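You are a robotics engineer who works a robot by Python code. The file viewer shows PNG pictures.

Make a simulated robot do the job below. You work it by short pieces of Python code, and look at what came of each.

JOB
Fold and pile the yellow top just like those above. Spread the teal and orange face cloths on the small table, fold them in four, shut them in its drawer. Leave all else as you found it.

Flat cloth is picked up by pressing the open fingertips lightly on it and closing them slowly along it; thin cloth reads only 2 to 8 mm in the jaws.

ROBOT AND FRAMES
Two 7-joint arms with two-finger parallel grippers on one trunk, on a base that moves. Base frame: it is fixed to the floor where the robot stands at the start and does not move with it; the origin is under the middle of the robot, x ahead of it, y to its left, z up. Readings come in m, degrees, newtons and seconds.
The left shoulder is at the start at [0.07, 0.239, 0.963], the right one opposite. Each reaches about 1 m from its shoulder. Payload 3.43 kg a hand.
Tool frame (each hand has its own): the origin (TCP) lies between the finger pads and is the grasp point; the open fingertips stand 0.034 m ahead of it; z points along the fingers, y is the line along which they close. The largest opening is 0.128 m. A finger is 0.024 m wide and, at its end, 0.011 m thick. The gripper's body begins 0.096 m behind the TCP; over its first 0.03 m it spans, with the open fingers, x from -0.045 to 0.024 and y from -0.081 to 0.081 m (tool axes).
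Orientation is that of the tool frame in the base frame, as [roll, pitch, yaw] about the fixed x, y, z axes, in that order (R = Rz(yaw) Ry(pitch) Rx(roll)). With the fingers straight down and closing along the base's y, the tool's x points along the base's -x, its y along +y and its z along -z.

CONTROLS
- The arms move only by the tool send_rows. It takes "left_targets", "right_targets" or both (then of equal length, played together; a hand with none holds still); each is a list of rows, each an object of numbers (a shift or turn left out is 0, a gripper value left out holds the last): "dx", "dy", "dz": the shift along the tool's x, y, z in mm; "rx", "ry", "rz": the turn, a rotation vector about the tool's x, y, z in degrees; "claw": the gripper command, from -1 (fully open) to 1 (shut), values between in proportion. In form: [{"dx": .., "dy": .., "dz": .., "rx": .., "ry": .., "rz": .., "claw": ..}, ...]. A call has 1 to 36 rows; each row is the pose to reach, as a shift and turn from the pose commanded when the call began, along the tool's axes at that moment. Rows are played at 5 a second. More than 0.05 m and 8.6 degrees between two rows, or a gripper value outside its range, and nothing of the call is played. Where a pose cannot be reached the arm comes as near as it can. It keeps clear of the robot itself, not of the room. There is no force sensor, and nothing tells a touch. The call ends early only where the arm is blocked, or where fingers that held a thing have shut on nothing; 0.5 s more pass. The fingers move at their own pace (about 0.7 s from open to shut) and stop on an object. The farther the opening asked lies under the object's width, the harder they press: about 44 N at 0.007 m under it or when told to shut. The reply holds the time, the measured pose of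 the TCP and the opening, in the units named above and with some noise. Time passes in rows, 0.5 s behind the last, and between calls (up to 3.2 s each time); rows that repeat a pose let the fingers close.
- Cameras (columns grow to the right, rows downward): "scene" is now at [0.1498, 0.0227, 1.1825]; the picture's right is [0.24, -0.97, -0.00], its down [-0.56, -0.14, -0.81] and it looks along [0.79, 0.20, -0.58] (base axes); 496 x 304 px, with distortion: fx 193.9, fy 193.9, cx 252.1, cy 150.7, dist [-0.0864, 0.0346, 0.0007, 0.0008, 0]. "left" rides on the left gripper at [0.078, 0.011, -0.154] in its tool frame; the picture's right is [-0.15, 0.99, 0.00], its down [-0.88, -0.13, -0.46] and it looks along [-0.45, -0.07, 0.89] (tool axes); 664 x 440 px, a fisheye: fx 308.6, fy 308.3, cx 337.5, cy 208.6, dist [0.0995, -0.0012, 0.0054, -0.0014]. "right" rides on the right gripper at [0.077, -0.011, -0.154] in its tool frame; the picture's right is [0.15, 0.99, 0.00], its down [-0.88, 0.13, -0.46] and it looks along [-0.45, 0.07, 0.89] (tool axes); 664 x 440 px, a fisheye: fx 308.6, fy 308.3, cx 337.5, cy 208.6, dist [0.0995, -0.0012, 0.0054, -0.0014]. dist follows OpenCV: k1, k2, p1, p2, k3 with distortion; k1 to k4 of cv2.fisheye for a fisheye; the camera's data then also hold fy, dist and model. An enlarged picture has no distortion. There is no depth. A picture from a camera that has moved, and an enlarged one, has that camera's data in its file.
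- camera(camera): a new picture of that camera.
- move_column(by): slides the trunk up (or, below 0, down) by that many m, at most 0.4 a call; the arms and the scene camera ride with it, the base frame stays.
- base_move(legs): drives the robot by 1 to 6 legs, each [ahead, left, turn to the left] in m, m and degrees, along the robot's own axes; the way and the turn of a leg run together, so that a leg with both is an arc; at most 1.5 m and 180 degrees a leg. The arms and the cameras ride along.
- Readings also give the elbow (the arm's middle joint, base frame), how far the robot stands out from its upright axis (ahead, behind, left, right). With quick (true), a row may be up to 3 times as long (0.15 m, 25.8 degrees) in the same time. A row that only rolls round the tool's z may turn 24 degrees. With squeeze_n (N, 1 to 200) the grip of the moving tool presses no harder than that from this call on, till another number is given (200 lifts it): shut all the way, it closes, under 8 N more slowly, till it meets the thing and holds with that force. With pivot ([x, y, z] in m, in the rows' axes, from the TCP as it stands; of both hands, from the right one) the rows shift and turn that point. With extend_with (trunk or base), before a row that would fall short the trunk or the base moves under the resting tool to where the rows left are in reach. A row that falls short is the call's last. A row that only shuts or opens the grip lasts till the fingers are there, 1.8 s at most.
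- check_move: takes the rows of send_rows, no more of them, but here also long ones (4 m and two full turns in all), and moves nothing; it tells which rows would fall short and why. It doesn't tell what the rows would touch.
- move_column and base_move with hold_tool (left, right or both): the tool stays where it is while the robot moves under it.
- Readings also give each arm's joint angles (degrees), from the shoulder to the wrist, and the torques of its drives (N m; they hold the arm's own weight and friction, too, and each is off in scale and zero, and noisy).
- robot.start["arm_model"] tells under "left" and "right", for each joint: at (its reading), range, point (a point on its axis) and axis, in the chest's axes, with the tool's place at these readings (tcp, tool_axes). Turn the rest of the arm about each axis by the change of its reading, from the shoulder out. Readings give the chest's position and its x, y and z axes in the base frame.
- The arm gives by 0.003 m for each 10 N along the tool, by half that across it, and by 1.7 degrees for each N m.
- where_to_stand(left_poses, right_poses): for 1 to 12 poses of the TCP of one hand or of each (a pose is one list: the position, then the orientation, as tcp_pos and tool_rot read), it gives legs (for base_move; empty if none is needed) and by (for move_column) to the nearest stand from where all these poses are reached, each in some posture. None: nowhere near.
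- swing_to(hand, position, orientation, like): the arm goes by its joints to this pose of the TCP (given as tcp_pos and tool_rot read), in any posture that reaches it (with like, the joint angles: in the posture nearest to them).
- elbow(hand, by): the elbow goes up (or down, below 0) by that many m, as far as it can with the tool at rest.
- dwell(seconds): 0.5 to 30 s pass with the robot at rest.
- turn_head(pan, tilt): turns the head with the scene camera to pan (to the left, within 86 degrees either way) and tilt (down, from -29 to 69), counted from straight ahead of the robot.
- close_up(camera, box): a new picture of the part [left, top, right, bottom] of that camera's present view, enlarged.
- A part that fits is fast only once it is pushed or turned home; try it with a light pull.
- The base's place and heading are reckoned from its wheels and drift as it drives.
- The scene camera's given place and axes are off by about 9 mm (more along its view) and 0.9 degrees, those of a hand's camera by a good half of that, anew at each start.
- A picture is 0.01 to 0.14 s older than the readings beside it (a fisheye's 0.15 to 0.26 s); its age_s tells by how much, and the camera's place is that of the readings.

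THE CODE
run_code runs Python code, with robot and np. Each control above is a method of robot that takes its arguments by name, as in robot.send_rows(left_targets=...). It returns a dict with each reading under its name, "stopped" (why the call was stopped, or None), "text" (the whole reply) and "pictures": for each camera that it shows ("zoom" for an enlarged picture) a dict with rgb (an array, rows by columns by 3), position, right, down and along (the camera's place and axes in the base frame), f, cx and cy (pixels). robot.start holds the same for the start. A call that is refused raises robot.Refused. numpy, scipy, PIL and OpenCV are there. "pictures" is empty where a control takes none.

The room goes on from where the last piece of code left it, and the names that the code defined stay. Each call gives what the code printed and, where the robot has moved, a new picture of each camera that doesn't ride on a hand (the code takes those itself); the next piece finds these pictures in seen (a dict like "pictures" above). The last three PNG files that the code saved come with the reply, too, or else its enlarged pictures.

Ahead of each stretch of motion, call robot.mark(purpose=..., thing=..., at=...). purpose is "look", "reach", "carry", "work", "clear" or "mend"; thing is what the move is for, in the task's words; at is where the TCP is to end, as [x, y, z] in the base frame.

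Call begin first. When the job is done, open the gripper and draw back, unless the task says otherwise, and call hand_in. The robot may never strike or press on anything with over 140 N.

Request:
begin()

```text
The code runs in /workdir/runs/start0.
t: 0.0
left_tcp_pos: [0.6149, 0.1087, 0.9005]
left_tool_rot: [-180.0, -0.1, 179.9]
left_gripper_width: 0.128
left_joint angles: [107.7, 26.5, -89.5, 91.7, 106.1, -97.7, 66.3]
left_joint torques: [29.45, -2.91, 8.28, -1.52, 0.0, 0.26, 0.25]
left_elbow: [0.449, 0.401, 1.084]
right_tcp_pos: [0.4157, -0.3167, 0.9082]
right_tool_rot: [179.9, 0.0, 180.0]
right_gripper_width: 0.128
right_joint angles: [125.5, 63.5, -99.0, 129.4, -63.5, 97.6, -113.6]
right_joint torques: [15.17, -8.72, 7.53, -4.07, -0.03, 0.04, -0.05]
right_elbow: [0.252, -0.608, 1.087]
trunk travel left (down, up): [-0.443, 0.497]
robot x, y, heading: [-0.0014, 0.0022, 0.0]
stands out: [0.67, 0.3, 0.47, 0.68]
chest position: [0.0037, -0.0009, 0.9628]
chest axes: [[1.0, 0.0, -0.0038], [0.0, 1.0, 0.0009], [0.0038, -0.0009, 1.0]]
head pan, tilt: [14.0, 35.4]
at 0 s; pictures: scene
```

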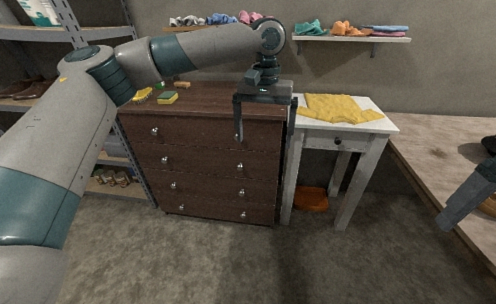

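```python
from PIL import Image
import json
print(robot.start.keys())
print(robot.start['arm_model'])
def save(p,name,scale=1):
    im=Image.fromarray(p['rgb'])
    if scale!=1: im=im.resize((int(im.width*scale),int(im.height*scale)),Image.LANCZOS)
    im.save(name)
r=robot.close_up(camera='scene',box=[280,0,430,70]); save(r['pictures']['zoom'],'z1.png')
print({k:v for k,v in r['pictures']['zoom'].items() if k!='rgb'}, r['pictures']['zoom']['rgb'].shape)
r=robot.close_up(camera='scene',box=[270,70,420,170]); save(r['pictures']['zoom'],'z2.png')
r=robot.camera(camera='scene'); save(r['pictures']['scene'],'z3.png',2.5)
print({k:v for k,v in r['pictures']['scene'].items() if k!='rgb'})
```

```text
dict_keys(['stopped', 'text', 't', 'left_tcp_pos', 'left_tool_rot', 'left_gripper_width', 'left_joint angles', 'left_joint torques', 'left_elbow', 'right_tcp_pos', 'right_tool_rot', 'right_gripper_width', 'right_joint angles', 'right_joint torques', 'right_elbow', 'trunk travel left (down, up)', 'robot x, y, heading', 'stands out', 'chest position', 'chest axes', 'head pan, tilt', 'pictures', 'arm_model'])
{'left': {'at': [107.68, 26.51, -89.48, 91.71, 106.06, -97.73, 66.29], 'range': [[-66.0, 170.0], [-23.0, 147.0], [-147.0, 147.0], [2.0, 144.0], [-164.0, 164.0], [-115.0, 115.0], [-172.0, 172.0]], 'point': [[0.0663, 0.1642, 0.0005], [0.0663, 0.2403, 0.0004], [0.1758, 0.2977, 0.0357], [0.4449, 0.4025, 0.1228], [0.5158, 0.3184, 0.1468], [0.6065, 0.1107, 0.1785], [0.6069, 0.1106, 0.1235]], 'axis': [[0.0, -1.0, 0.0009], [-0.3074, 0.0009, 0.9516], [-0.8515, -0.4467, -0.2746], [0.3112, -0.009, -0.9503], [-0.3965, 0.9076, -0.1384], [-0.9161, -0.401, -0.0051], [-0.0063, 0.0016, 1.0]], 'slides': [False, False, False, False, False, False, False], 'tcp': [0.608, 0.1103, -0.0575], 'tool_axes':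 [[-1.0, 0.0012, -0.0063], [0.0012, 1.0, -0.0016], [0.0063, -0.0016, -1.0]]}, 'right': {'at': [125.5, 63.46, -99.01, 129.36, -63.48, 97.58, -113.59], 'range': [[-66.0, 170.0], [-23.0, 147.0], [-147.0, 147.0], [2.0, 144.0], [-164.0, 164.0], [-115.0, 115.0], [-172.0, 172.0]], 'point': [[0.0663, -0.1624, 0.0008], [0.0663, -0.2385, 0.0008], [0.113, -0.3535, 0.0345], [0.2482, -0.6073, 0.1256], [0.3166, -0.5228, 0.1547], [0.4071, -0.3148, 0.1855], [0.4075, -0.3149, 0.1305]], 'axis': [[0.0, -1.0, 0.0009], [0.5838, -0.0008, -0.8119], [0.3628, -0.8944, 0.2617], [-0.4629, 0.0708, 0.8836], [0.3953, 0.9087, 0.1343], [-0.9166, 0.3997, -0.0069], [0.0073, -0.0006, -1.0]], 'slides': [False, False, False, False, False, False, False], 'tcp': [0.4088, -0.315, -0.0505], 'tool_axes': [[-1.0, -0.0004, -0.0073], [-0.0004, 1.0, -0.0006], [0.0073, -0.0006, -1.0]]}}
{'position': array([0.1498, 0.0227, 1.1825]), 'right': array([ 0.2426, -0.9701, -0.0018]), 'down': array([-0.565 , -0.1398, -0.8132]), 'along': array([ 0.7886,  0.1983, -0.582 ]), 'f': 603.5, 'cx': -88.3, 'cy': 510.0, 'age_s': 0.044} (305, 496, 3)
{'position': array([0.1498, 0.0227, 1.1825]), 'right': array([ 0.2426, -0.9701, -0.0018]), 'down': array([-0.565 , -0.1398, -0.8132]), 'along': array([ 0.7886,  0.1983, -0.582 ]), 'f': 193.9, 'cx': 252.1, 'cy': 150.7, 'fy': 193.9, 'dist': array([-0.0864,  0.0346,  0.0007,  0.0008,  0.    ]), 'model': 'radial', 'age_s': 0.044}
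at 0 s; pictures: z1.png, z2.png, z3.png
```

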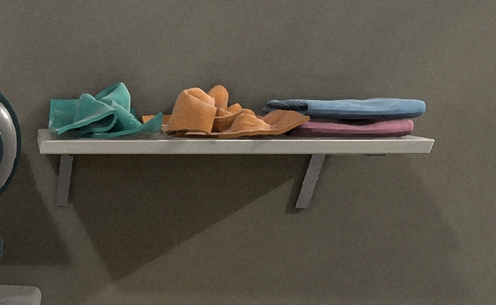

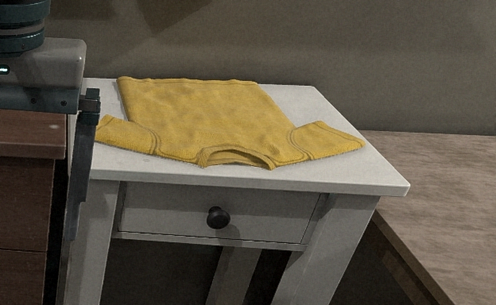

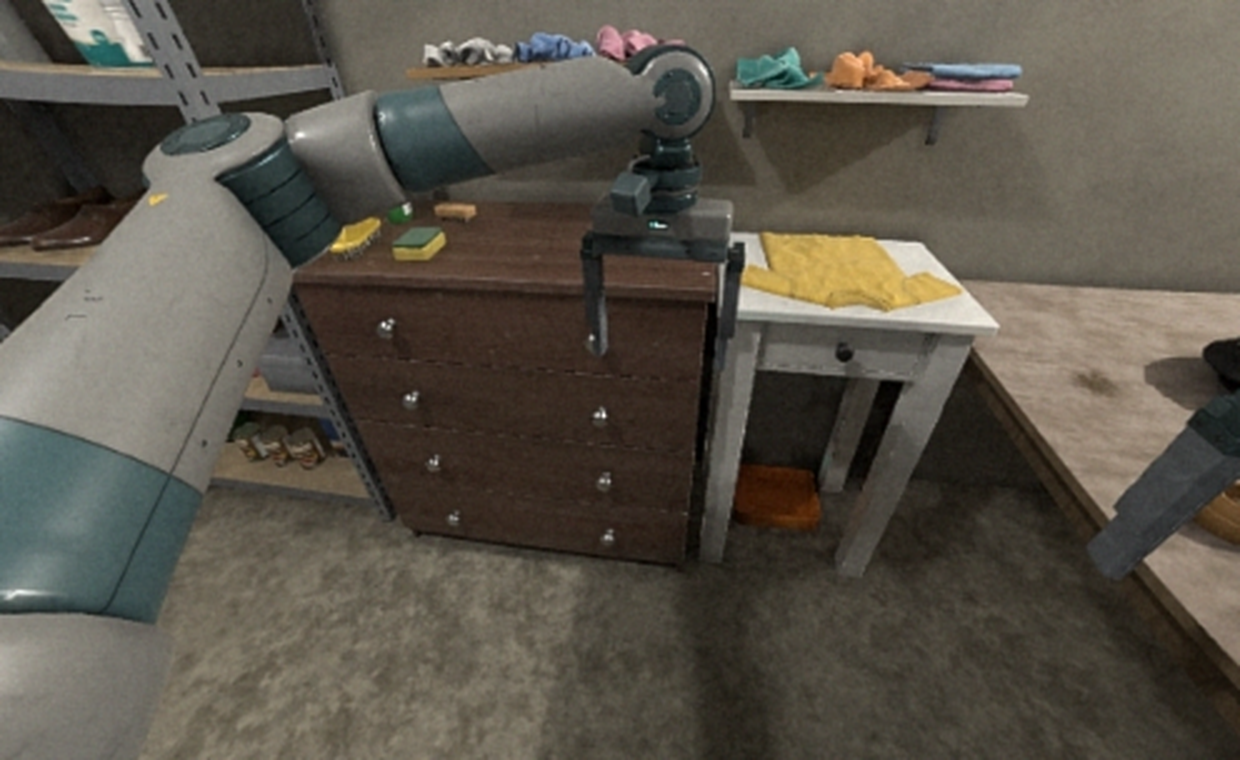

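```python
r=robot.camera(camera='left'); save(r['pictures']['left'],'z1.png')
r=robot.camera(camera='right'); save(r['pictures']['right'],'z2.png')
r=robot.close_up(camera='scene',box=[345,10,420,56]); save(r['pictures']['zoom'],'z3.png',2)
```

```text
at 0 s; pictures: z1.png, z2.png, z3.png
```

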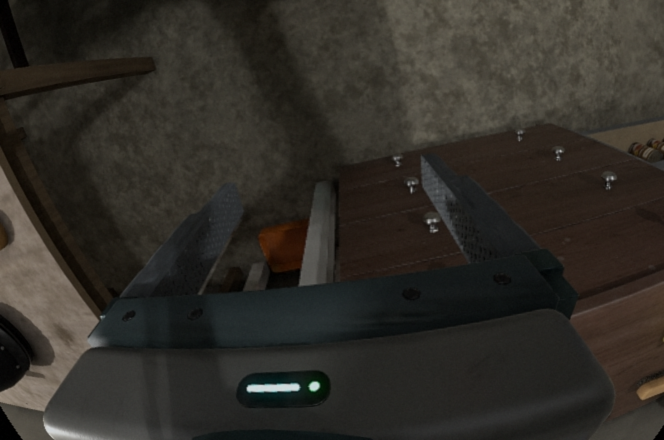

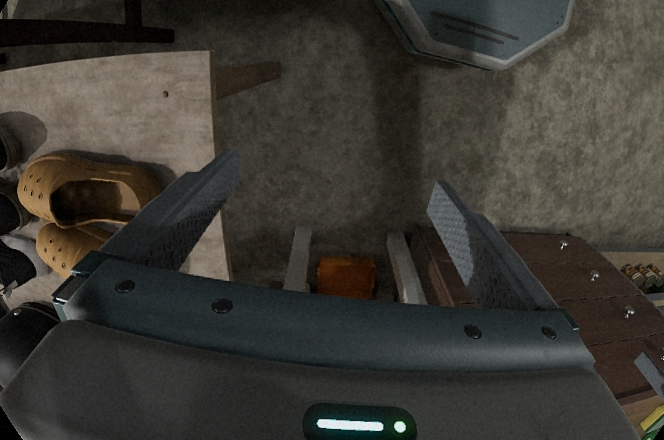

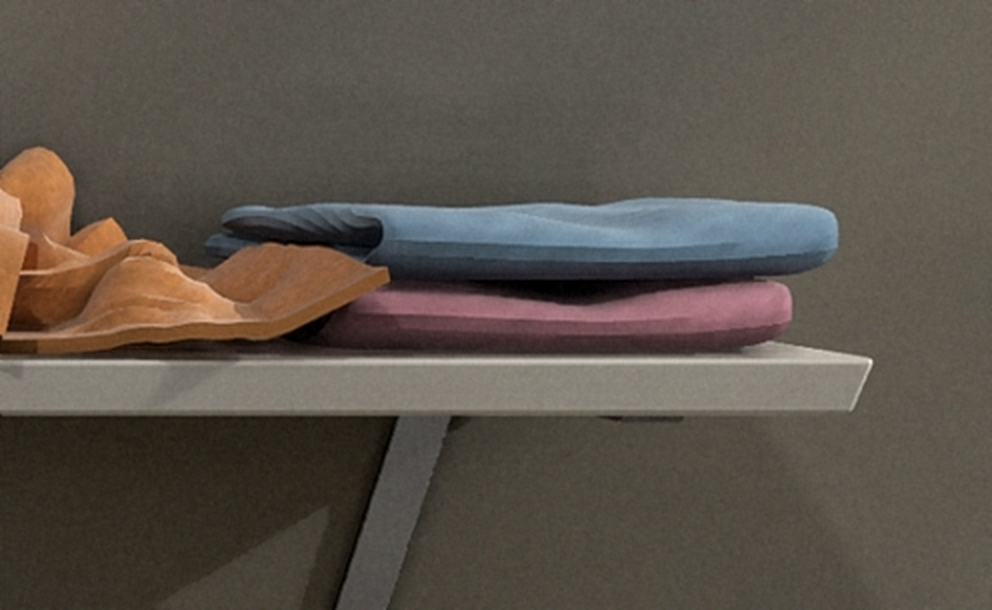

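```python
import cv2
from scipy.spatial.transform import Rotation as Rot
def ray(p,u,v):
    K=np.array([[p['f'],0,p['cx']],[0,p.get('fy',p['f']),p['cy']],[0,0,1.]])
    pt=np.array([[[u,v]]],float)
    m=p.get('model')
    if m is None: x,y=(u-p['cx'])/p['f'],(v-p['cy'])/p['f']
    elif m=='radial': x,y=cv2.undistortPointsIter(pt,K,np.array(p['dist'],float),None,None,(3,100,1e-9))[0,0]
    else: x,y=cv2.fisheye.undistortPoints(pt,K,np.array(p['dist'],float))[0,0]
    d=x*np.array(p['right'])+y*np.array(p['down'])+np.array(p['along'])
    return np.array(p['position'],float),d/np.linalg.norm(d)
def onz(p,u,v,z):
    o,d=ray(p,u,v); return o+d*(z-o[2])/d[2]
def onx(p,u,v,x):
    o,d=ray(p,u,v); return o+d*(x-o[0])/d[0]
def onplane(p,u,v,pt,n):
    o,d=ray(p,u,v); return o+d*np.dot(np.array(pt)-o,n)/np.dot(d,n)
def proj(p,P):
    P=np.atleast_2d(np.array(P,float))-np.array(p['position'])
    C=np.stack([P@np.array(p['right']),P@np.array(p['down']),P@np.array(p['along'])],1)
    K=np.array([[p['f'],0,p['cx']],[0,p.get('fy',p['f']),p['cy']],[0,0,1.]])
    m=p.get('model')
    if m is None: return np.stack([C[:,0]/C[:,2]*p['f']+p['cx'],C[:,1]/C[:,2]*p['f']+p['cy']],1)
    if m=='radial': return cv2.projectPoints(C,np.zeros(3),np.zeros(3),K,np.array(p['dist'],float))[0][:,0]
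    return cv2.fisheye.projectPoints(C[None],np.zeros(3),np.zeros(3),K,np.array(p['dist'],float))[0][0]
def tri(obs):
    A=np.zeros((3,3));b=np.zeros(3);R=[]
    for p,u,v in obs:
        o,d=ray(p,u,v);M=np.eye(3)-np.outer(d,d);A+=M;b+=M@o;R.append((o,M))
    X=np.linalg.solve(A,b)
    return X,[round(float(np.linalg.norm(M@(X-o))),4) for o,M in R]
np.set_printoptions(precision=4,suppress=True)
S0=robot.camera(camera='scene')['pictures']['scene']
for n,(u,v) in dict(legL=(702,562),legL2=(722,563),legR=(838,574),legR2=(860,577),legBR=(820,490),legBR2=(842,492),chestR=(683,567),chestL=(414,535),wall=(1000,485)).items():
    print(n,onz(S0,u/2.5,v/2.5,0))
Z0=robot.close_up(camera='scene',box=[270,70,420,170])['pictures']['zoom']
for z in [0.7,0.75,0.8]:
    print(z,[onz(Z0,u,v,z) for u,v in [(410,186),(313,86),(90,170),(90,77)]])
Z1=robot.close_up(camera='scene',box=[280,0,430,70])['pictures']['zoom']
r=robot.close_up(camera='scene',box=[270,160,380,240]); save(r['pictures']['zoom'],'z1.png',2)
r=robot.close_up(camera='scene',box=[376,90,496,304]); save(r['pictures']['zoom'],'z2.png',2)
```

```text
legL [0.9489 0.0212 0.    ]
legL2 [ 0.9586 -0.0329  0.    ]
legR [ 0.9953 -0.3447  0.    ]
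legR2 [ 0.999  -0.4029  0.    ]
legBR [ 1.2947 -0.3136  0.    ]
legBR2 [ 1.302  -0.3826  0.    ]
chestR [0.9213 0.0696 0.    ]
chestL [0.8271 0.848  0.    ]
wall [ 1.4512 -0.9043  0.    ]
0.7 [array([ 1.1645, -0.5169,  0.7   ]), array([ 1.666 , -0.4753,  0.7   ]), array([1.0915, 0.0258, 0.7   ]), array([1.6027, 0.0602, 0.7   ])]
0.75 [array([ 1.0593, -0.461 ,  0.75  ]), array([ 1.5089, -0.4237,  0.75  ]), array([0.9939, 0.0254, 0.75  ]), array([1.4522, 0.0563, 0.75  ])]
0.8 [array([ 0.9542, -0.4051,  0.8   ]), array([ 1.3518, -0.3721,  0.8   ]), array([0.8963, 0.0251, 0.8   ]), array([1.3016, 0.0524, 0.8   ])]
at 0 s; pictures: z1.png, z2.png
```

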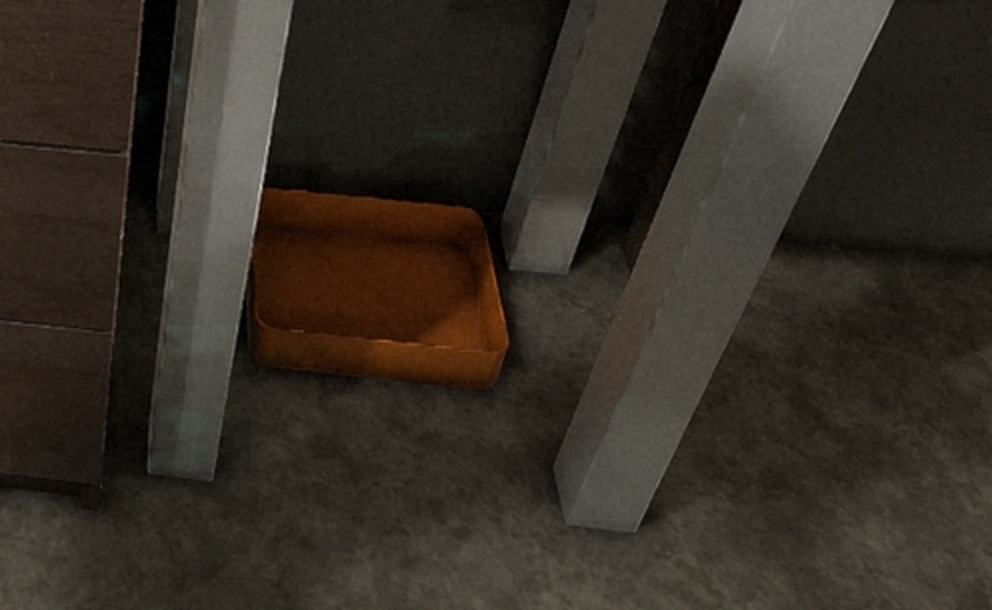

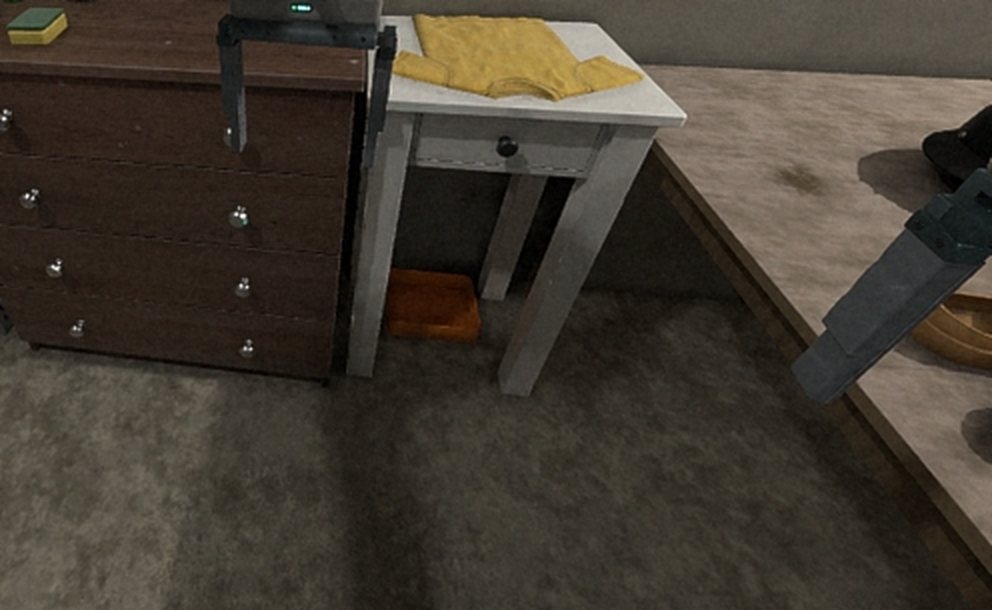

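```python
R0=robot.camera(camera='right')['pictures']['right']
L0=robot.camera(camera='left')['pictures']['left']
print({k:v for k,v in R0.items() if k!='rgb'})
print('leg foot',onz(R0,280,70,0))
for z in [0.6,0.65,0.7,0.75]:
    print(z,'R',[onz(R0,u,v,z) for u,v in [(213,51),(222,200),(230,280)]],'S',[onz(S0,u/2.5,v/2.5,z) for u,v in [(975,348),(1140,565),(1239,700),(1239,292)]])
for z in [0.05,0.2,0.3]:
    print(z,[onz(R0,u,v,z) for u,v in [(378,0),(415,52),(500,70),(560,42),(578,0)]])
print('small legs from right cam',onz(R0,303,228,0),onz(R0,393,233,0))
```

```text
{'position': array([ 0.338 , -0.328 ,  1.0625]), 'right': array([-0.1467,  0.9892,  0.0002]), 'down': array([0.8806, 0.1305, 0.4555]), 'along': array([ 0.4505,  0.067 , -0.8903]), 'f': 308.6, 'cx': 337.5, 'cy': 208.6, 'fy': 308.3, 'dist': array([ 0.0995, -0.0012,  0.0054, -0.0014]), 'model': 'fisheye', 'age_s': 0.229}
leg foot [ 0.3957 -0.5107  0.    ]
0.6 R [array([ 0.3444, -0.5094,  0.6   ]), array([ 0.5847, -0.4916,  0.6   ]), array([ 0.7627, -0.4826,  0.6   ])] S [array([ 1.2453, -0.5327,  0.6   ]), array([ 0.6755, -0.5703,  0.6   ]), array([ 0.5155, -0.5626,  0.6   ]), array([ 1.7721, -1.3815,  0.6   ])]
0.65 R [array([ 0.3437, -0.4898,  0.65  ]), array([ 0.558 , -0.4739,  0.65  ]), array([ 0.7167, -0.4659,  0.65  ])] S [array([ 1.1513, -0.485 ,  0.65  ]), array([ 0.6303, -0.5194,  0.65  ]), array([ 0.4841, -0.5123,  0.65  ]), array([ 1.6328, -1.261 ,  0.65  ])]
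0.7 R [array([ 0.343 , -0.4702,  0.7   ]), array([ 0.5313, -0.4563,  0.7   ]), array([ 0.6708, -0.4492,  0.7   ])] S [array([ 1.0573, -0.4373,  0.7   ]), array([ 0.5852, -0.4685,  0.7   ]), array([ 0.4527, -0.4621,  0.7   ]), array([ 1.4936, -1.1404,  0.7   ])]
0.75 R [array([ 0.3423, -0.4506,  0.75  ]), array([ 0.5047, -0.4386,  0.75  ]), array([ 0.6249, -0.4325,  0.75  ])] S [array([ 0.9632, -0.3897,  0.75  ]), array([ 0.5401, -0.4176,  0.75  ]), array([ 0.4213, -0.4119,  0.75  ]), array([ 1.3543, -1.0199,  0.75  ])]
0.05 [array([ 0.1394, -0.2349,  0.05  ]), array([ 0.2728, -0.0936,  0.05  ]), array([0.2627, 0.2035, 0.05  ]), array([0.1084, 0.4041, 0.05  ]), array([-0.0529,  0.436 ,  0.05  ])]
0.2 [array([ 0.1688, -0.2487,  0.2   ]), array([ 0.2825, -0.1283,  0.2   ]), array([0.2738, 0.1248, 0.2   ]), array([0.1424, 0.2956, 0.2   ]), array([0.005 , 0.3228, 0.2   ])]
0.3 [array([ 0.1884, -0.2579,  0.3   ]), array([ 0.2889, -0.1515,  0.3   ]), array([0.2813, 0.0723, 0.3   ]), array([0.1651, 0.2233, 0.3   ]), array([0.0436, 0.2473, 0.3   ])]
small legs from right cam [ 0.9825 -0.3721  0.    ] [ 0.9529 -0.0083  0.    ]
at 0 s; pictures: none, as the robot has not moved
```

```python
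robot.mark(purpose='look',thing='the folded tops on the shelf',at=[0.615,0.109,1.25])
r=robot.move_column(by=0.35)
print(r['text'])
S1=robot.camera(camera='scene')['pictures']['scene']; save(S1,'z1.png',2.5)
```

```text
t: 4.8
left_tcp_pos: [0.6156, 0.1082, 1.2496]
left_tool_rot: [179.9, -0.2, 179.9]
left_gripper_width: 0.128
left_joint angles: [107.6, 26.5, -89.4, 91.8, 106.1, -97.8, 66.4]
left_joint torques: [28.89, -3.8, 8.07, -1.88, 0.1, 0.13, 0.27]
left_elbow: [0.449, 0.401, 1.433]
right_tcp_pos: [0.416, -0.3172, 1.2575]
right_tool_rot: [179.9, -0.1, 180.0]
right_gripper_width: 0.128
right_joint angles: [125.5, 63.6, -98.9, 129.5, -63.3, 97.6, -113.5]
right_joint torques: [14.96, -9.02, 7.39, -3.77, -0.05, 0.14, 0.08]
right_elbow: [0.252, -0.609, 1.436]
trunk travel left (down, up): [-0.793, 0.147]
robot x, y, heading: [-0.0014, 0.0022, 0.0]
stands out: [0.67, 0.3, 0.47, 0.68]
chest position: [0.0051, -0.0013, 1.3121]
chest axes: [[1.0, 0.0, -0.0039], [0.0, 1.0, 0.001], [0.0039, -0.001, 1.0]]
head pan, tilt: [14.0, 35.4]
at 5 s; pictures: scene, z1.png
```

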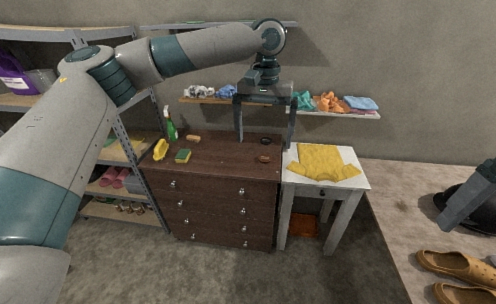

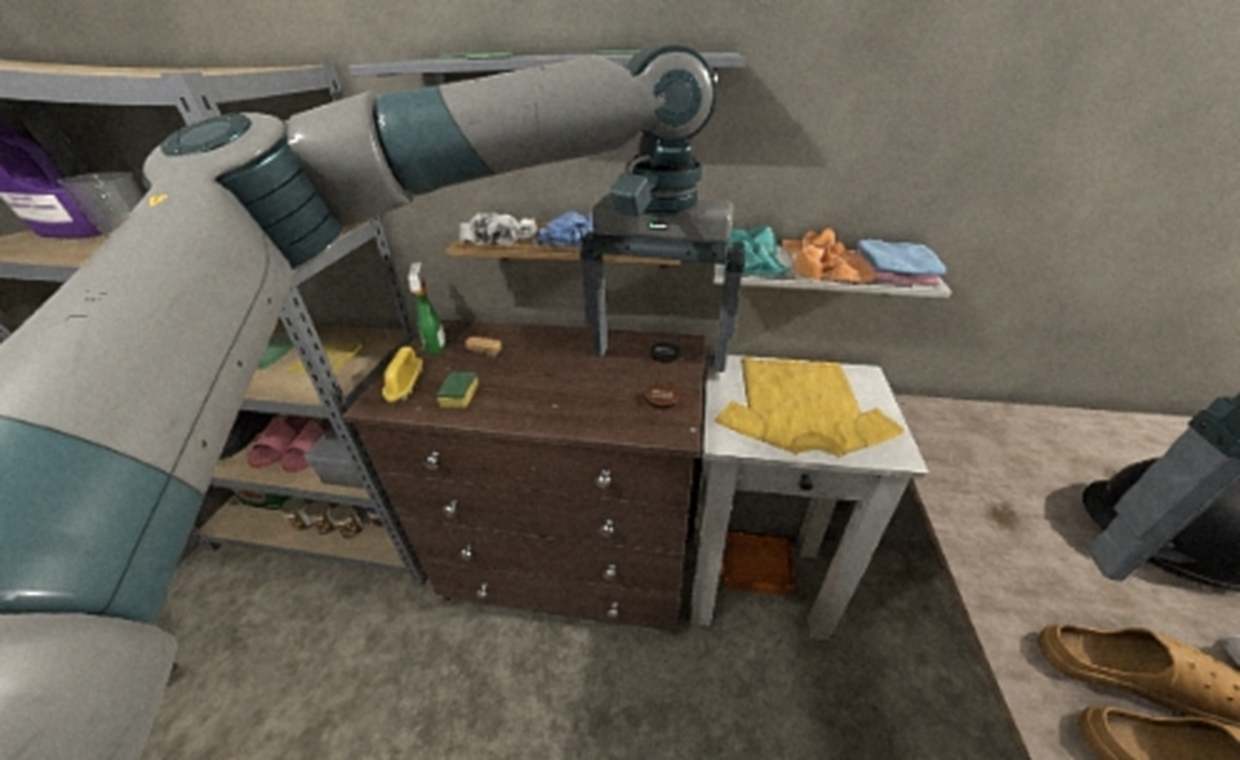

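```python
Z2=robot.close_up(camera='scene',box=[280,80,390,130])['pictures']['zoom']; save(Z2,'z1.png',2)
Z3=robot.close_up(camera='scene',box=[272,135,382,203])['pictures']['zoom']; save(Z3,'z2.png',2)
Z4=robot.close_up(camera='scene',box=[335,88,387,122])['pictures']['zoom']; save(Z4,'z3.png',2)
```

```text
at 5 s; pictures: z1.png, z2.png, z3.png
```

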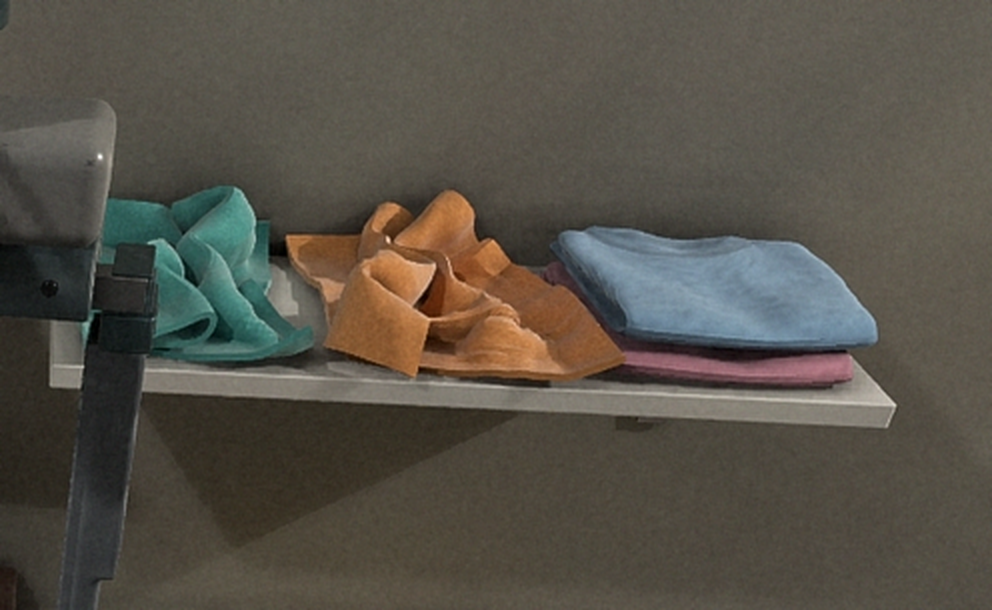

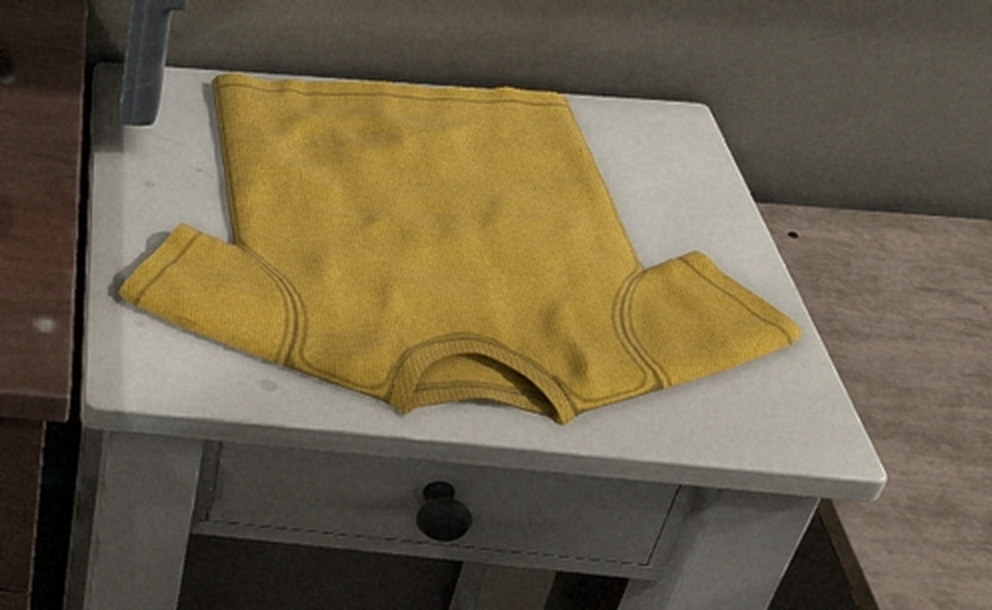

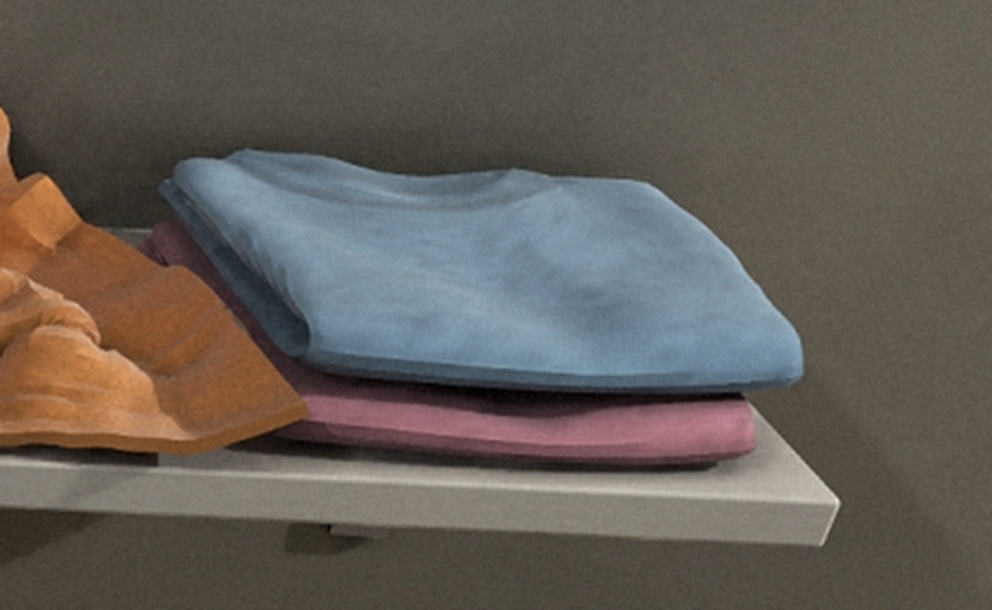

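```python
print('FR',tri([(Z0,410,185),(Z3,443,239)]))
print('BR',tri([(Z0,313,86),(Z3,353,51.5)]))
print('knob',tri([(Z0,218,217),(Z3,222,259.5)]))
print('shelf FR',tri([(Z1,434,139),(Z2,447.5,202.5)]))
print('shelf FL',tri([(Z1,39,141),(Z2,25,183)]))
print('sleeve R',tri([(Z0,364,144),(Z3,400.5,166)]))
for z in [0.78,0.79]:
  print(z)
  for n,(u,v) in dict(FR=(886,478),BR=(706,103),FL=(82,405),BL=(96,64),hemL=(215,76),hemR=(567,95),pitL=(237,243),pitR=(641,270),slL1=(182,225),slL2=(118,293),slR1=(697,252),slR2=(801,333),shL=(285,365),shR=(663,388),nkL=(402,413),nkR=(567,423)).items():
    print(n,onz(Z3,u/2,v/2,z))
```

```text
FR (array([ 0.9705, -0.4141,  0.7936]), [0.0009, 0.0009])
BR (array([ 1.3596, -0.3758,  0.7974]), [0.0011, 0.0011])
knob (array([ 0.9501, -0.1777,  0.7166]), [0.002, 0.002])
shelf FR (array([ 1.1567, -0.394 ,  1.1199]), [0.0012, 0.0012])
shelf FL (array([1.1094, 0.0838, 1.1136]), [0.003, 0.003])
sleeve R (array([ 1.0916, -0.3898,  0.7978]), [0.0017, 0.0017])
0.78
FR [ 0.9851 -0.423   0.78  ]
BR [ 1.3879 -0.3863  0.78  ]
FL [0.9306 0.0533 0.78  ]
BL [1.3287 0.0908 0.78  ]
hemL [ 1.334  -0.0053  0.78  ]
hemR [ 1.3734 -0.2804  0.78  ]
pitL [ 1.119  -0.0335  0.78  ]
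pitR [ 1.1562 -0.3074  0.78  ]
slL1 [1.1304 0.0059 0.78  ]
slL2 [1.0444 0.0427 0.78  ]
slR1 [ 1.1867 -0.3484  0.78  ]
slR2 [ 1.1127 -0.4012  0.78  ]
shL [ 0.9989 -0.07    0.78  ]
shR [ 1.0351 -0.3047  0.78  ]
nkL [ 0.9719 -0.1425  0.78  ]
nkR [ 0.9876 -0.242   0.78  ]
0.79
FR [ 0.974  -0.4171  0.79  ]
BR [ 1.3715 -0.3808  0.79  ]
FL [0.9202 0.0529 0.79  ]
BL [1.3131 0.0899 0.79  ]
hemL [ 1.3182 -0.005   0.79  ]
hemR [ 1.3572 -0.2763  0.79  ]
pitL [ 1.1062 -0.0328  0.79  ]
pitR [ 1.1429 -0.303   0.79  ]
slL1 [1.1174 0.0062 0.79  ]
slL2 [1.0325 0.0425 0.79  ]
slR1 [ 1.1729 -0.3435  0.79  ]
slR2 [ 1.0999 -0.3956  0.79  ]
shL [ 0.9876 -0.0688  0.79  ]
shR [ 1.0234 -0.3003  0.79  ]
nkL [ 0.961  -0.1403  0.79  ]
nkR [ 0.9764 -0.2385  0.79  ]
at 5 s; pictures: none, as the robot has not moved
```

```python
from scipy.spatial.transform import Slerp
# high shelf end, assuming depths
th=np.radians(6.3); U=np.array([np.cos(th),np.sin(th),0]); V=np.array([-np.sin(th),np.cos(th),0]); O=np.array([0.947,-0.182,0])
def toT(P):
    d=np.array(P)-O; return np.array([d@U,d@V,d[2]])
def fromT(u,v,z): return O+u*U+v*V+np.array([0,0,z])
for u in [0.15,0.2,0.25]:
    print('high shelf end',toT(onplane(S1,743/2.5,62/2.5,fromT(u,0,0),U)))
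for n,(u,v) in dict(FL=(305,355),FR=(803,372),BL=(185,160),BR=(650,183)).items():
    print(n,toT(onz(Z4,u/2,v/2,1.16)))
print('shelf back',toT(onz(Z4,130/2,231/2,1.119)),'front',toT(onz(Z4,838/2,498/2,1.119)))
print('dresser corner', [toT(onz(Z3,66/2,402/2,z)) for z in (0.8,0.85)])

class St: pass
st=St(); st.cmd={}; st.last=None; st.claw={'left':-1.,'right':-1.}
def RPY(r): return Rot.from_euler('xyz',r,degrees=True)
def sync(r,hands=('left','right')):
    st.last=r
    for h in hands: st.cmd[h]=(np.array(r[h+'_tcp_pos'],float),RPY(r[h+'_tool_rot']))
sync(r if 'left_tcp_pos' in r else robot.camera(camera='scene'))
print(st.cmd)
c=robot.camera(camera='scene'); print(c.keys())
```

```text
high shelf end [0.15   0.2334 1.5058]
high shelf end [0.2    0.2303 1.5044]
high shelf end [0.25   0.2272 1.503 ]
FL [ 0.1751 -0.073   1.16  ]
FR [ 0.1808 -0.2093  1.16  ]
BL [ 0.3385 -0.08    1.16  ]
BR [ 0.3356 -0.2224  1.16  ]
shelf back [ 0.3845 -0.084   1.119 ] front [ 0.1891 -0.2371  1.119 ]
dresser corner [array([-0.0099,  0.247 ,  0.8   ]), array([-0.0617,  0.2499,  0.85  ])]
{'left': (array([0.6156, 0.1082, 1.2496]), Rotation.from_matrix(array([[-1.    ,  0.0018, -0.0035],
                            [ 0.0017,  1.    ,  0.0018],
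                            [ 0.0035,  0.0017, -1.    ]]))), 'right': (array([ 0.416 , -0.3172,  1.2575]), Rotation.from_matrix(array([[-1.    ,  0.    , -0.0017],
                            [ 0.    ,  1.    ,  0.0017],
                            [ 0.0017,  0.0017, -1.    ]])))}
dict_keys(['stopped', 'text', 'taken', 'pictures'])
at 5 s; pictures: none, as the robot has not moved
```

```python
from scipy.interpolate import PchipInterpolator
def mkrows(hand,poses):
    p0,R0_=st.cmd[hand]; rows=[]
    for p,R,c in poses:
        d=R0_.inv().apply(np.array(p)-p0)*1000; rv=(R0_.inv()*R).as_rotvec(degrees=True)
        row=dict(dx=float(d[0]),dy=float(d[1]),dz=float(d[2]),rx=float(rv[0]),ry=float(rv[1]),rz=float(rv[2]))
        if c is not None: row['claw']=float(np.clip(c,-1,1))
        rows.append(row)
    return rows
def claw(w): return 1-2*w/0.128
def brief(r):
    s='t %.1f stopped %s'%(r['t'],r['stopped'])
    for h in ('left','right'):
        s+='\n %s T%s rot%s w %.4f elbowT %s q%s'%(h,toT(r[h+'_tcp_pos']),np.array(r[h+'_tool_rot']),r[h+'_gripper_width'],toT(r[h+'_elbow']),np.array(r[h+'_joint angles']))
    print(s)
def play(left=None,right=None,**kw):
    n=len(left if left is not None else right)
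    k=int(np.ceil(n/36)); m=int(np.ceil(n/k)); r=None
    for i in range(0,n,m):
        a={}
        for h,ps in (('left',left),('right',right)):
            if ps is not None: a[h+'_targets']=mkrows(h,ps[i:i+m])
        r=robot.send_rows(**a,**kw); st.last=r
        if r['stopped'] or 'short' in r['text']:
            print(r['text']); sync(r); return r
        for h,ps in (('left',left),('right',right)):
            if ps is not None:
                p,R,c=ps[i:i+m][-1]; st.cmd[h]=(np.array(p,float),R)
                cs=[q[2] for q in ps[i:i+m] if q[2] is not None]
                if cs: st.claw[h]=cs[-1]
    return r
def dense(hand,wps,start=None,N=400):
    # smooth curve through waypoints (pos,Rot,claw); returns sampler over s in[0,1] and its cost in rows
    p0,R0_=st.cmd[hand] if start is None else start[:2]
    c0=st.claw[hand] if start is None else start[2]
    P=[np.array(p0,float)];Rs=[R0_];C=[c0]
    for w in wps:
        P.append(np.array(w[0],float)); Rs.append(w[1] if w[1] is not None else Rs[-1]); C.append(w[2] if len(w)>2 and w[2] is not None else C[-1])
    return np.array(P),Rs,np.array(C)
def path(left=None,right=None,step=0.035,astep=7.0,ease=True,nmin=1,start=None):
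    D={h:dense(h,w,None if start is None else start[h]) for h,w in (('left',left),('right',right)) if w is not None}
    K=len(next(iter(D.values()))[0])
    seg=np.zeros(K-1)
    for P,Rs,C in D.values():
        for i in range(K-1):
            seg[i]=max(seg[i],np.linalg.norm(P[i+1]-P[i])/step,np.degrees((Rs[i].inv()*Rs[i+1]).magnitude())/astep,0.05)
    t=np.r_[0,np.cumsum(seg)]
    n=max(nmin,int(np.ceil(t[-1]+(1.5 if ease else 0))))
    while True:
        if ease and n>=4:
            w=np.ones(n); w[0]=0.55; w[-1]=0.35; w[-2]=0.75
        else: w=np.ones(n)
        s=np.cumsum(w)/w.sum()*t[-1]; s[-1]=t[-1]; s=np.minimum(s,t[-1])
        out={};ok=True
        for h,(P,Rs,C) in D.items():
            f=PchipInterpolator(t,P,axis=0) if K>2 else (lambda x:P[0]+np.outer(x/t[-1],P[1]-P[0]))
            ps=f(s); rs=Slerp(t,Rot.concatenate(Rs))(s); cs=np.interp(s,t,C)
            out[h]=[(ps[i],rs[i],float(cs[i])) for i in range(n)]
            pp=np.vstack([P[0],ps]); 
            if np.linalg.norm(np.diff(pp,axis=0),axis=1).max()>min(0.049,step*1.35): ok=False
            rr=Rot.concatenate([Rs[0]]+[rs[i] for i in range(n)])
            if np.degrees((rr[:-1].inv()*rr[1:]).magnitude()).max()>8.4: ok=False
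        if ok: return out
        n+=1
def go(left=None,right=None,step=0.035,astep=7.0,nmin=1,ease=True,show=True,**kw):
    o=path(left,right,step,astep,ease,nmin)
    r=play(**o,**kw)
    if show: brief(r)
    return r
DOWN=RPY([180,0,180])
robot.mark(purpose='reach',thing='the yellow top',at=[0.42,0.32,1.25])
go(left=[([0.42,0.32,1.25],DOWN,-1)])
robot.mark(purpose='reach',thing='the yellow top',at=[0.85,0.21,1.25])
r=robot.base_move(legs=[[0.465,-0.15,6.3]]); sync(r); print(r['text'])
robot.mark(purpose='look',thing='the folded tops on the shelf',at=list(map(float,r['left_tcp_pos'])))
r=robot.turn_head(pan=-8,tilt=42); sync(r)
S2=robot.camera(camera='scene')['pictures']['scene']; save(S2,'z1.png',2.5)
```

```text
t 8.1 stopped None
 left T[-0.4703  0.5588  1.2506] rot[-179.9    0.2  179.9] w 0.1280 elbowT [-0.5896  0.8649  1.396 ] q[ 112.1   64.6  -84.   129.6  114.1 -103.2   68.2]
 right T[-0.5426 -0.0747  1.2586] rot[179.9  -0.1 180. ] w 0.1280 elbowT [-0.7375 -0.3472  1.437 ] q[ 125.4   63.5  -99.   129.3  -63.4   97.6 -113.6]
t: 11.4
left_tcp_pos: [0.8462, 0.2443, 1.2512]
left_tool_rot: [-179.9, 0.3, -174.2]
left_gripper_width: 0.128
left_joint angles: [112.2, 64.6, -83.9, 129.6, 114.2, -103.3, 68.3]
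left_joint torques: [17.21, -9.07, 6.3, -2.82, -0.13, 0.34, 0.13]
left_elbow: [0.667, 0.518, 1.397]
right_tcp_pos: [0.9091, -0.3899, 1.2594]
right_tool_rot: [179.9, 0.0, -174.1]
right_gripper_width: 0.128
right_joint angles: [125.4, 63.5, -98.9, 129.4, -63.4, 97.6, -113.6]
right_joint torques: [14.27, -8.62, 6.77, -4.39, -0.1, 0.0, 0.04]
right_elbow: [0.778, -0.698, 1.437]
trunk travel left (down, up): [-0.793, 0.147]
robot x, y, heading: [0.4638, -0.1173, 6.1]
stands out: [0.47, 0.3, 0.68, 0.68]
chest position: [0.4672, -0.1178, 1.3127]
chest axes: [[0.9948, 0.1022, -0.0019], [-0.1022, 0.9948, -0.0003], [0.0019, 0.0005, 1.0]]
head pan, tilt: [14.0, 35.4]
at 13 s; pictures: scene, z1.png
```

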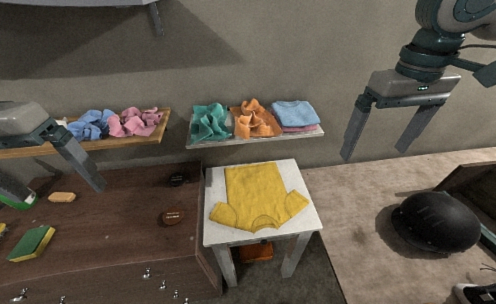

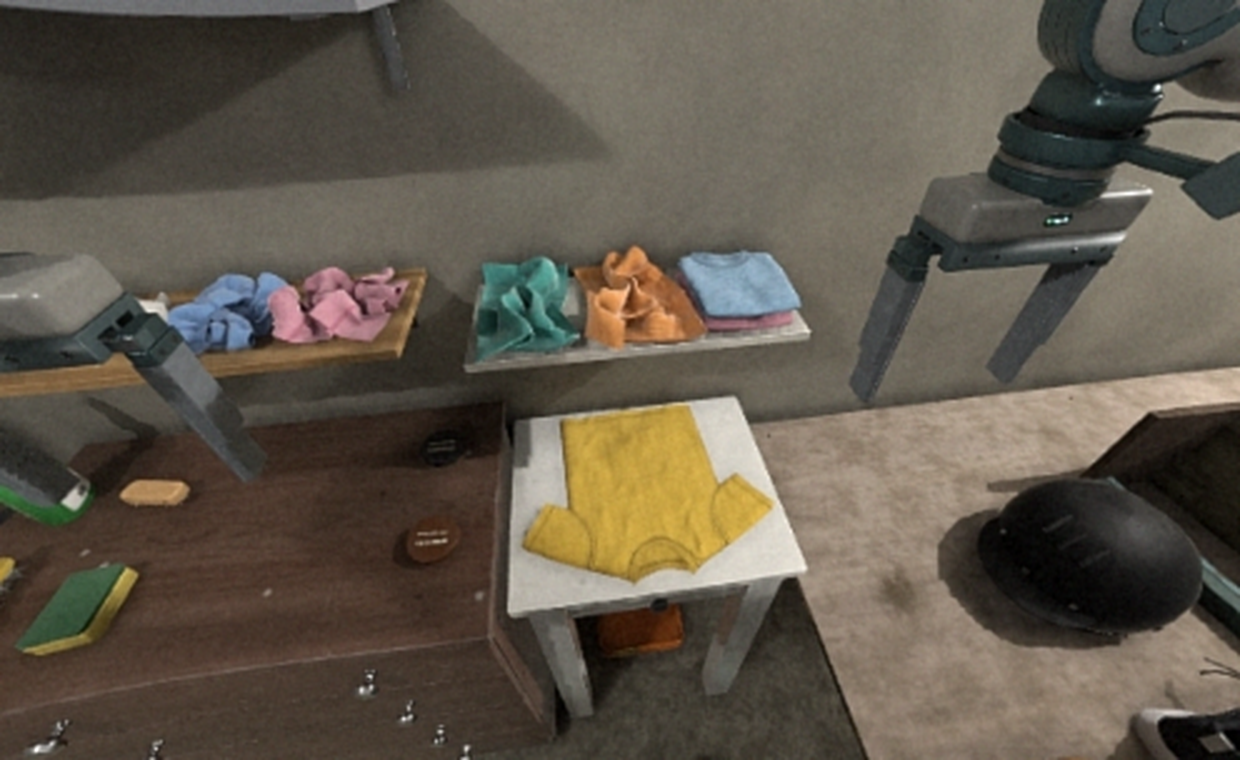

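```python
def zoom(box,name=None,cam='scene',scale=2):
    p=robot.close_up(camera=cam,box=[float(b) for b in box])['pictures']['zoom']
    if name: save(p,name,scale)
    return p
Z5=zoom([258,90,340,142],'z1.png')
Z6=zoom([182,92,290,158],'z2.png')
Z7=zoom([185,152,345,252],'z3.png')
```

```text
at 13 s; pictures: z1.png, z2.png, z3.png
```

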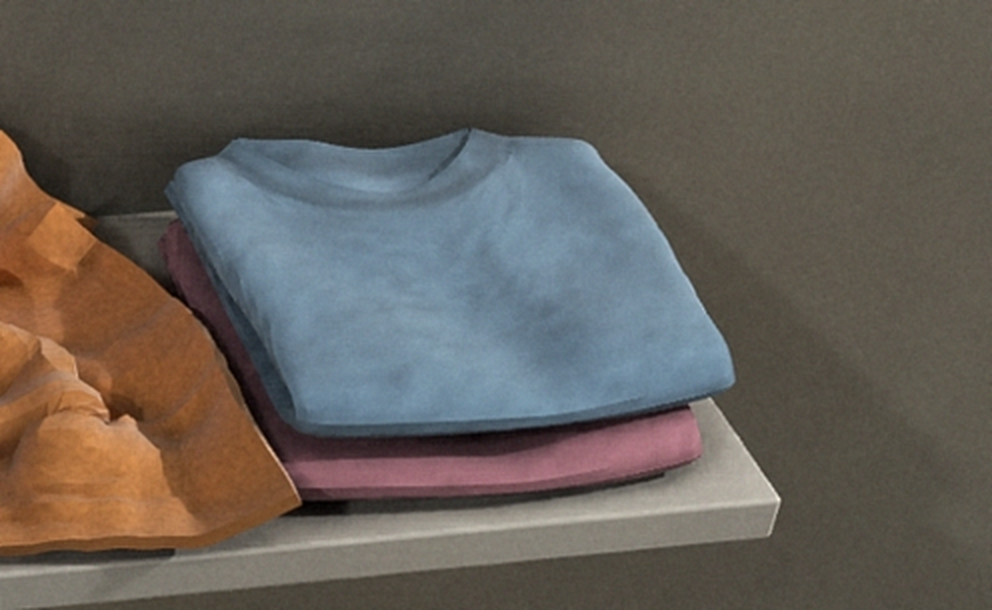

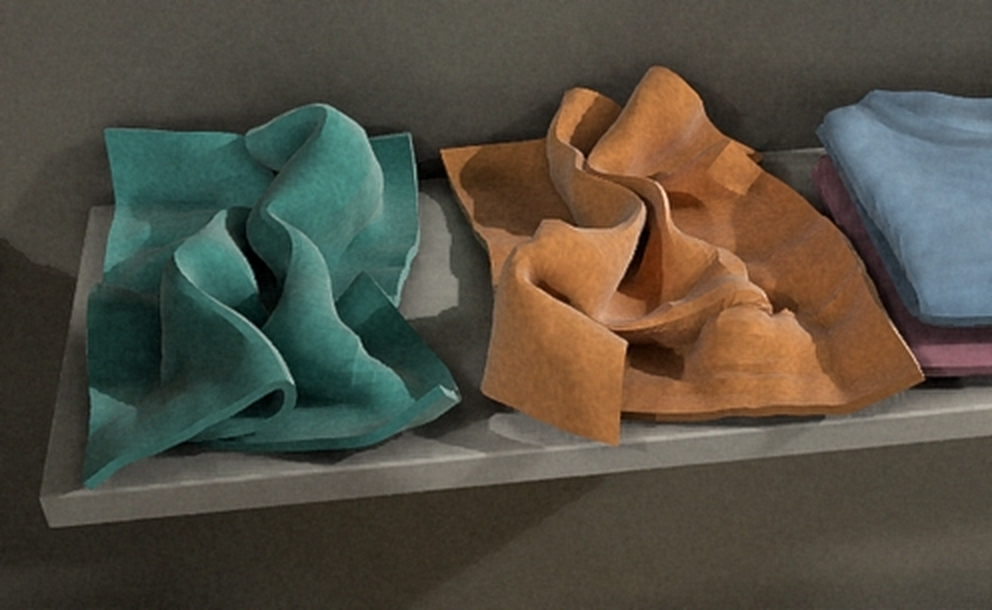

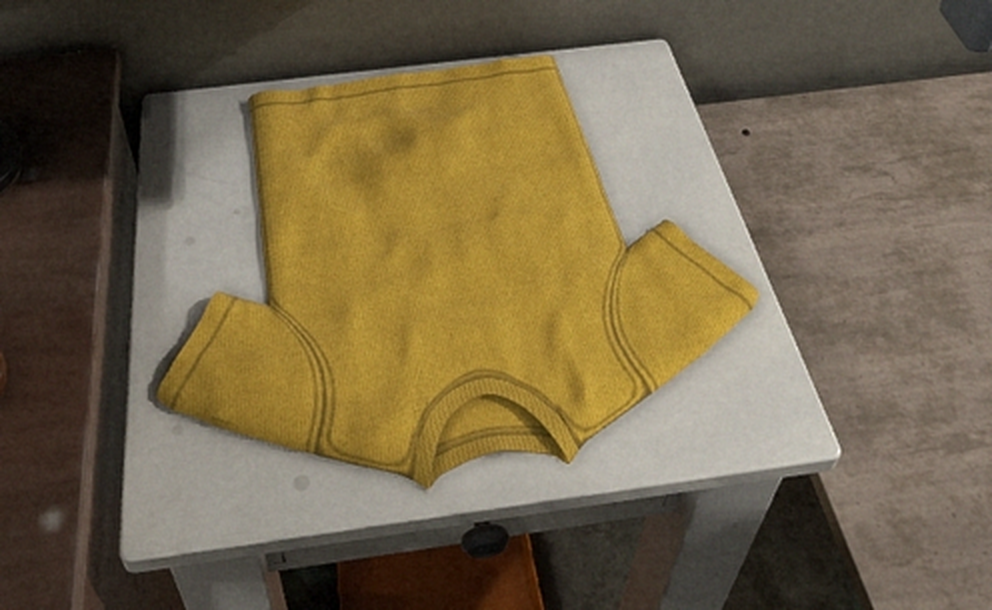

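```python
from PIL import ImageDraw
def tips(r,h):
    p=np.array(r[h+'_tcp_pos']);R=RPY(r[h+'_tool_rot']);w=r[h+'_gripper_width']
    out=[]
    for s in (1,-1):
        out.append(np.array([p+R.apply([x,s*y,0.034]) for x,y in [(-.012,w/2),(.012,w/2),(.012,w/2+.011),(-.012,w/2+.011)]]))
    return out
def overlay(p,polys,name,scale=2,color='red'):
    im=Image.fromarray(p['rgb']).resize((p['rgb'].shape[1]*scale,p['rgb'].shape[0]*scale),Image.LANCZOS); d=ImageDraw.Draw(im)
    for P in polys:
        q=(proj(p,P)+0.5)*scale-0.5
        if len(q)==1: d.ellipse([q[0][0]-3,q[0][1]-3,q[0][0]+3,q[0][1]+3],outline=color)
        else: d.line([tuple(a) for a in q]+[tuple(q[0])],fill=color)
    im.save(name)
r2=st.last
Za=zoom([330,118,420,174]); overlay(Za,tips(r2,'right'),'z1.png')
Zb=zoom([15,160,115,222]); overlay(Zb,tips(r2,'left'),'z2.png')
print({k:v for k,v in S2.items() if k!='rgb'})
for z in [0.79]:
  for n,(u,v) in dict(FR=(843,450),BR=(665,39),FL=(121,556),BL=(141,92),hemL=(250,96),hemR=(553,56),pitL=(269,303),pitR=(626,247),slL1=(215,293),slL2=(156,400),slR1=(668,220),slR2=(758,300),shL=(318,452),shR=(650,392),nkL=(427,488),nkR=(572,463)).items():
    print(n,toT(onz(Z7,u/2,v/2,z)))
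print('tri FR',[toT(tri([(Z3,443,239),(Z7,843/2,450/2)])[0])],'BR',toT(tri([(Z3,353,51.5),(Z7,665/2,39/2)])[0]))
print('shelf FR',toT(tri([(Z4,419,249),(Z5,390,249)])[0]),tri([(Z4,419,249),(Z5,390,249)])[1])
print('neck R',toT(tri([(Z4,513/2,169/2),(Z5,470/2,128/2)])[0]))
print('neck L',toT(tri([(Z4,248/2,149/2),(Z5,238/2,139/2)])[0]))
print('front R',toT(tri([(Z4,803/2,372/2),(Z5,735/2,378/2)])[0]))
print('front L',toT(tri([(Z4,305/2,358/2),(Z5,298/2,425/2)])[0]))
```

```text
{'position': array([ 0.612 , -0.1164,  1.5214]), 'right': array([-0.0376, -0.9993,  0.0004]), 'down': array([-0.6717,  0.0249, -0.7404]), 'along': array([ 0.7399, -0.0281, -0.6721]), 'f': 193.9, 'cx': 252.1, 'cy': 150.7, 'fy': 193.9, 'dist': array([-0.0864,  0.0346,  0.0007,  0.0008,  0.    ]), 'model': 'radial', 'age_s': 0.022}
FR [-0.0154 -0.2296  0.79  ]
BR [ 0.3754 -0.2317  0.79  ]
FL [-0.014   0.2396  0.79  ]
BL [0.3789 0.2389 0.79  ]
hemL [0.3603 0.1454 0.79  ]
hemR [ 0.3692 -0.1256  0.79  ]
pitL [0.1519 0.1399 0.79  ]
pitR [ 0.161  -0.1328  0.79  ]
slL1 [0.1663 0.1789 0.79  ]
slL2 [0.0871 0.2203 0.79  ]
slR1 [ 0.1807 -0.1724  0.79  ]
slR2 [ 0.1017 -0.2157  0.79  ]
shL [0.0342 0.1138 0.79  ]
shR [ 0.0432 -0.1156  0.79  ]
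nkL [0.     0.0463 0.79  ]
nkR [ 0.0024 -0.0502  0.79  ]
tri FR [array([-0.0268, -0.2175,  0.8168])] BR [ 0.3358 -0.2139  0.831 ]
shelf FR [ 0.1487 -0.2135  1.1363] [0.0012, 0.0012]
neck R [ 0.3192 -0.1715  1.1683]
neck L [ 0.3163 -0.09    1.172 ]
front R [ 0.1718 -0.203   1.1634]
front L [ 0.1714 -0.0719  1.1606]
at 13 s; pictures: z1.png, z2.png
```

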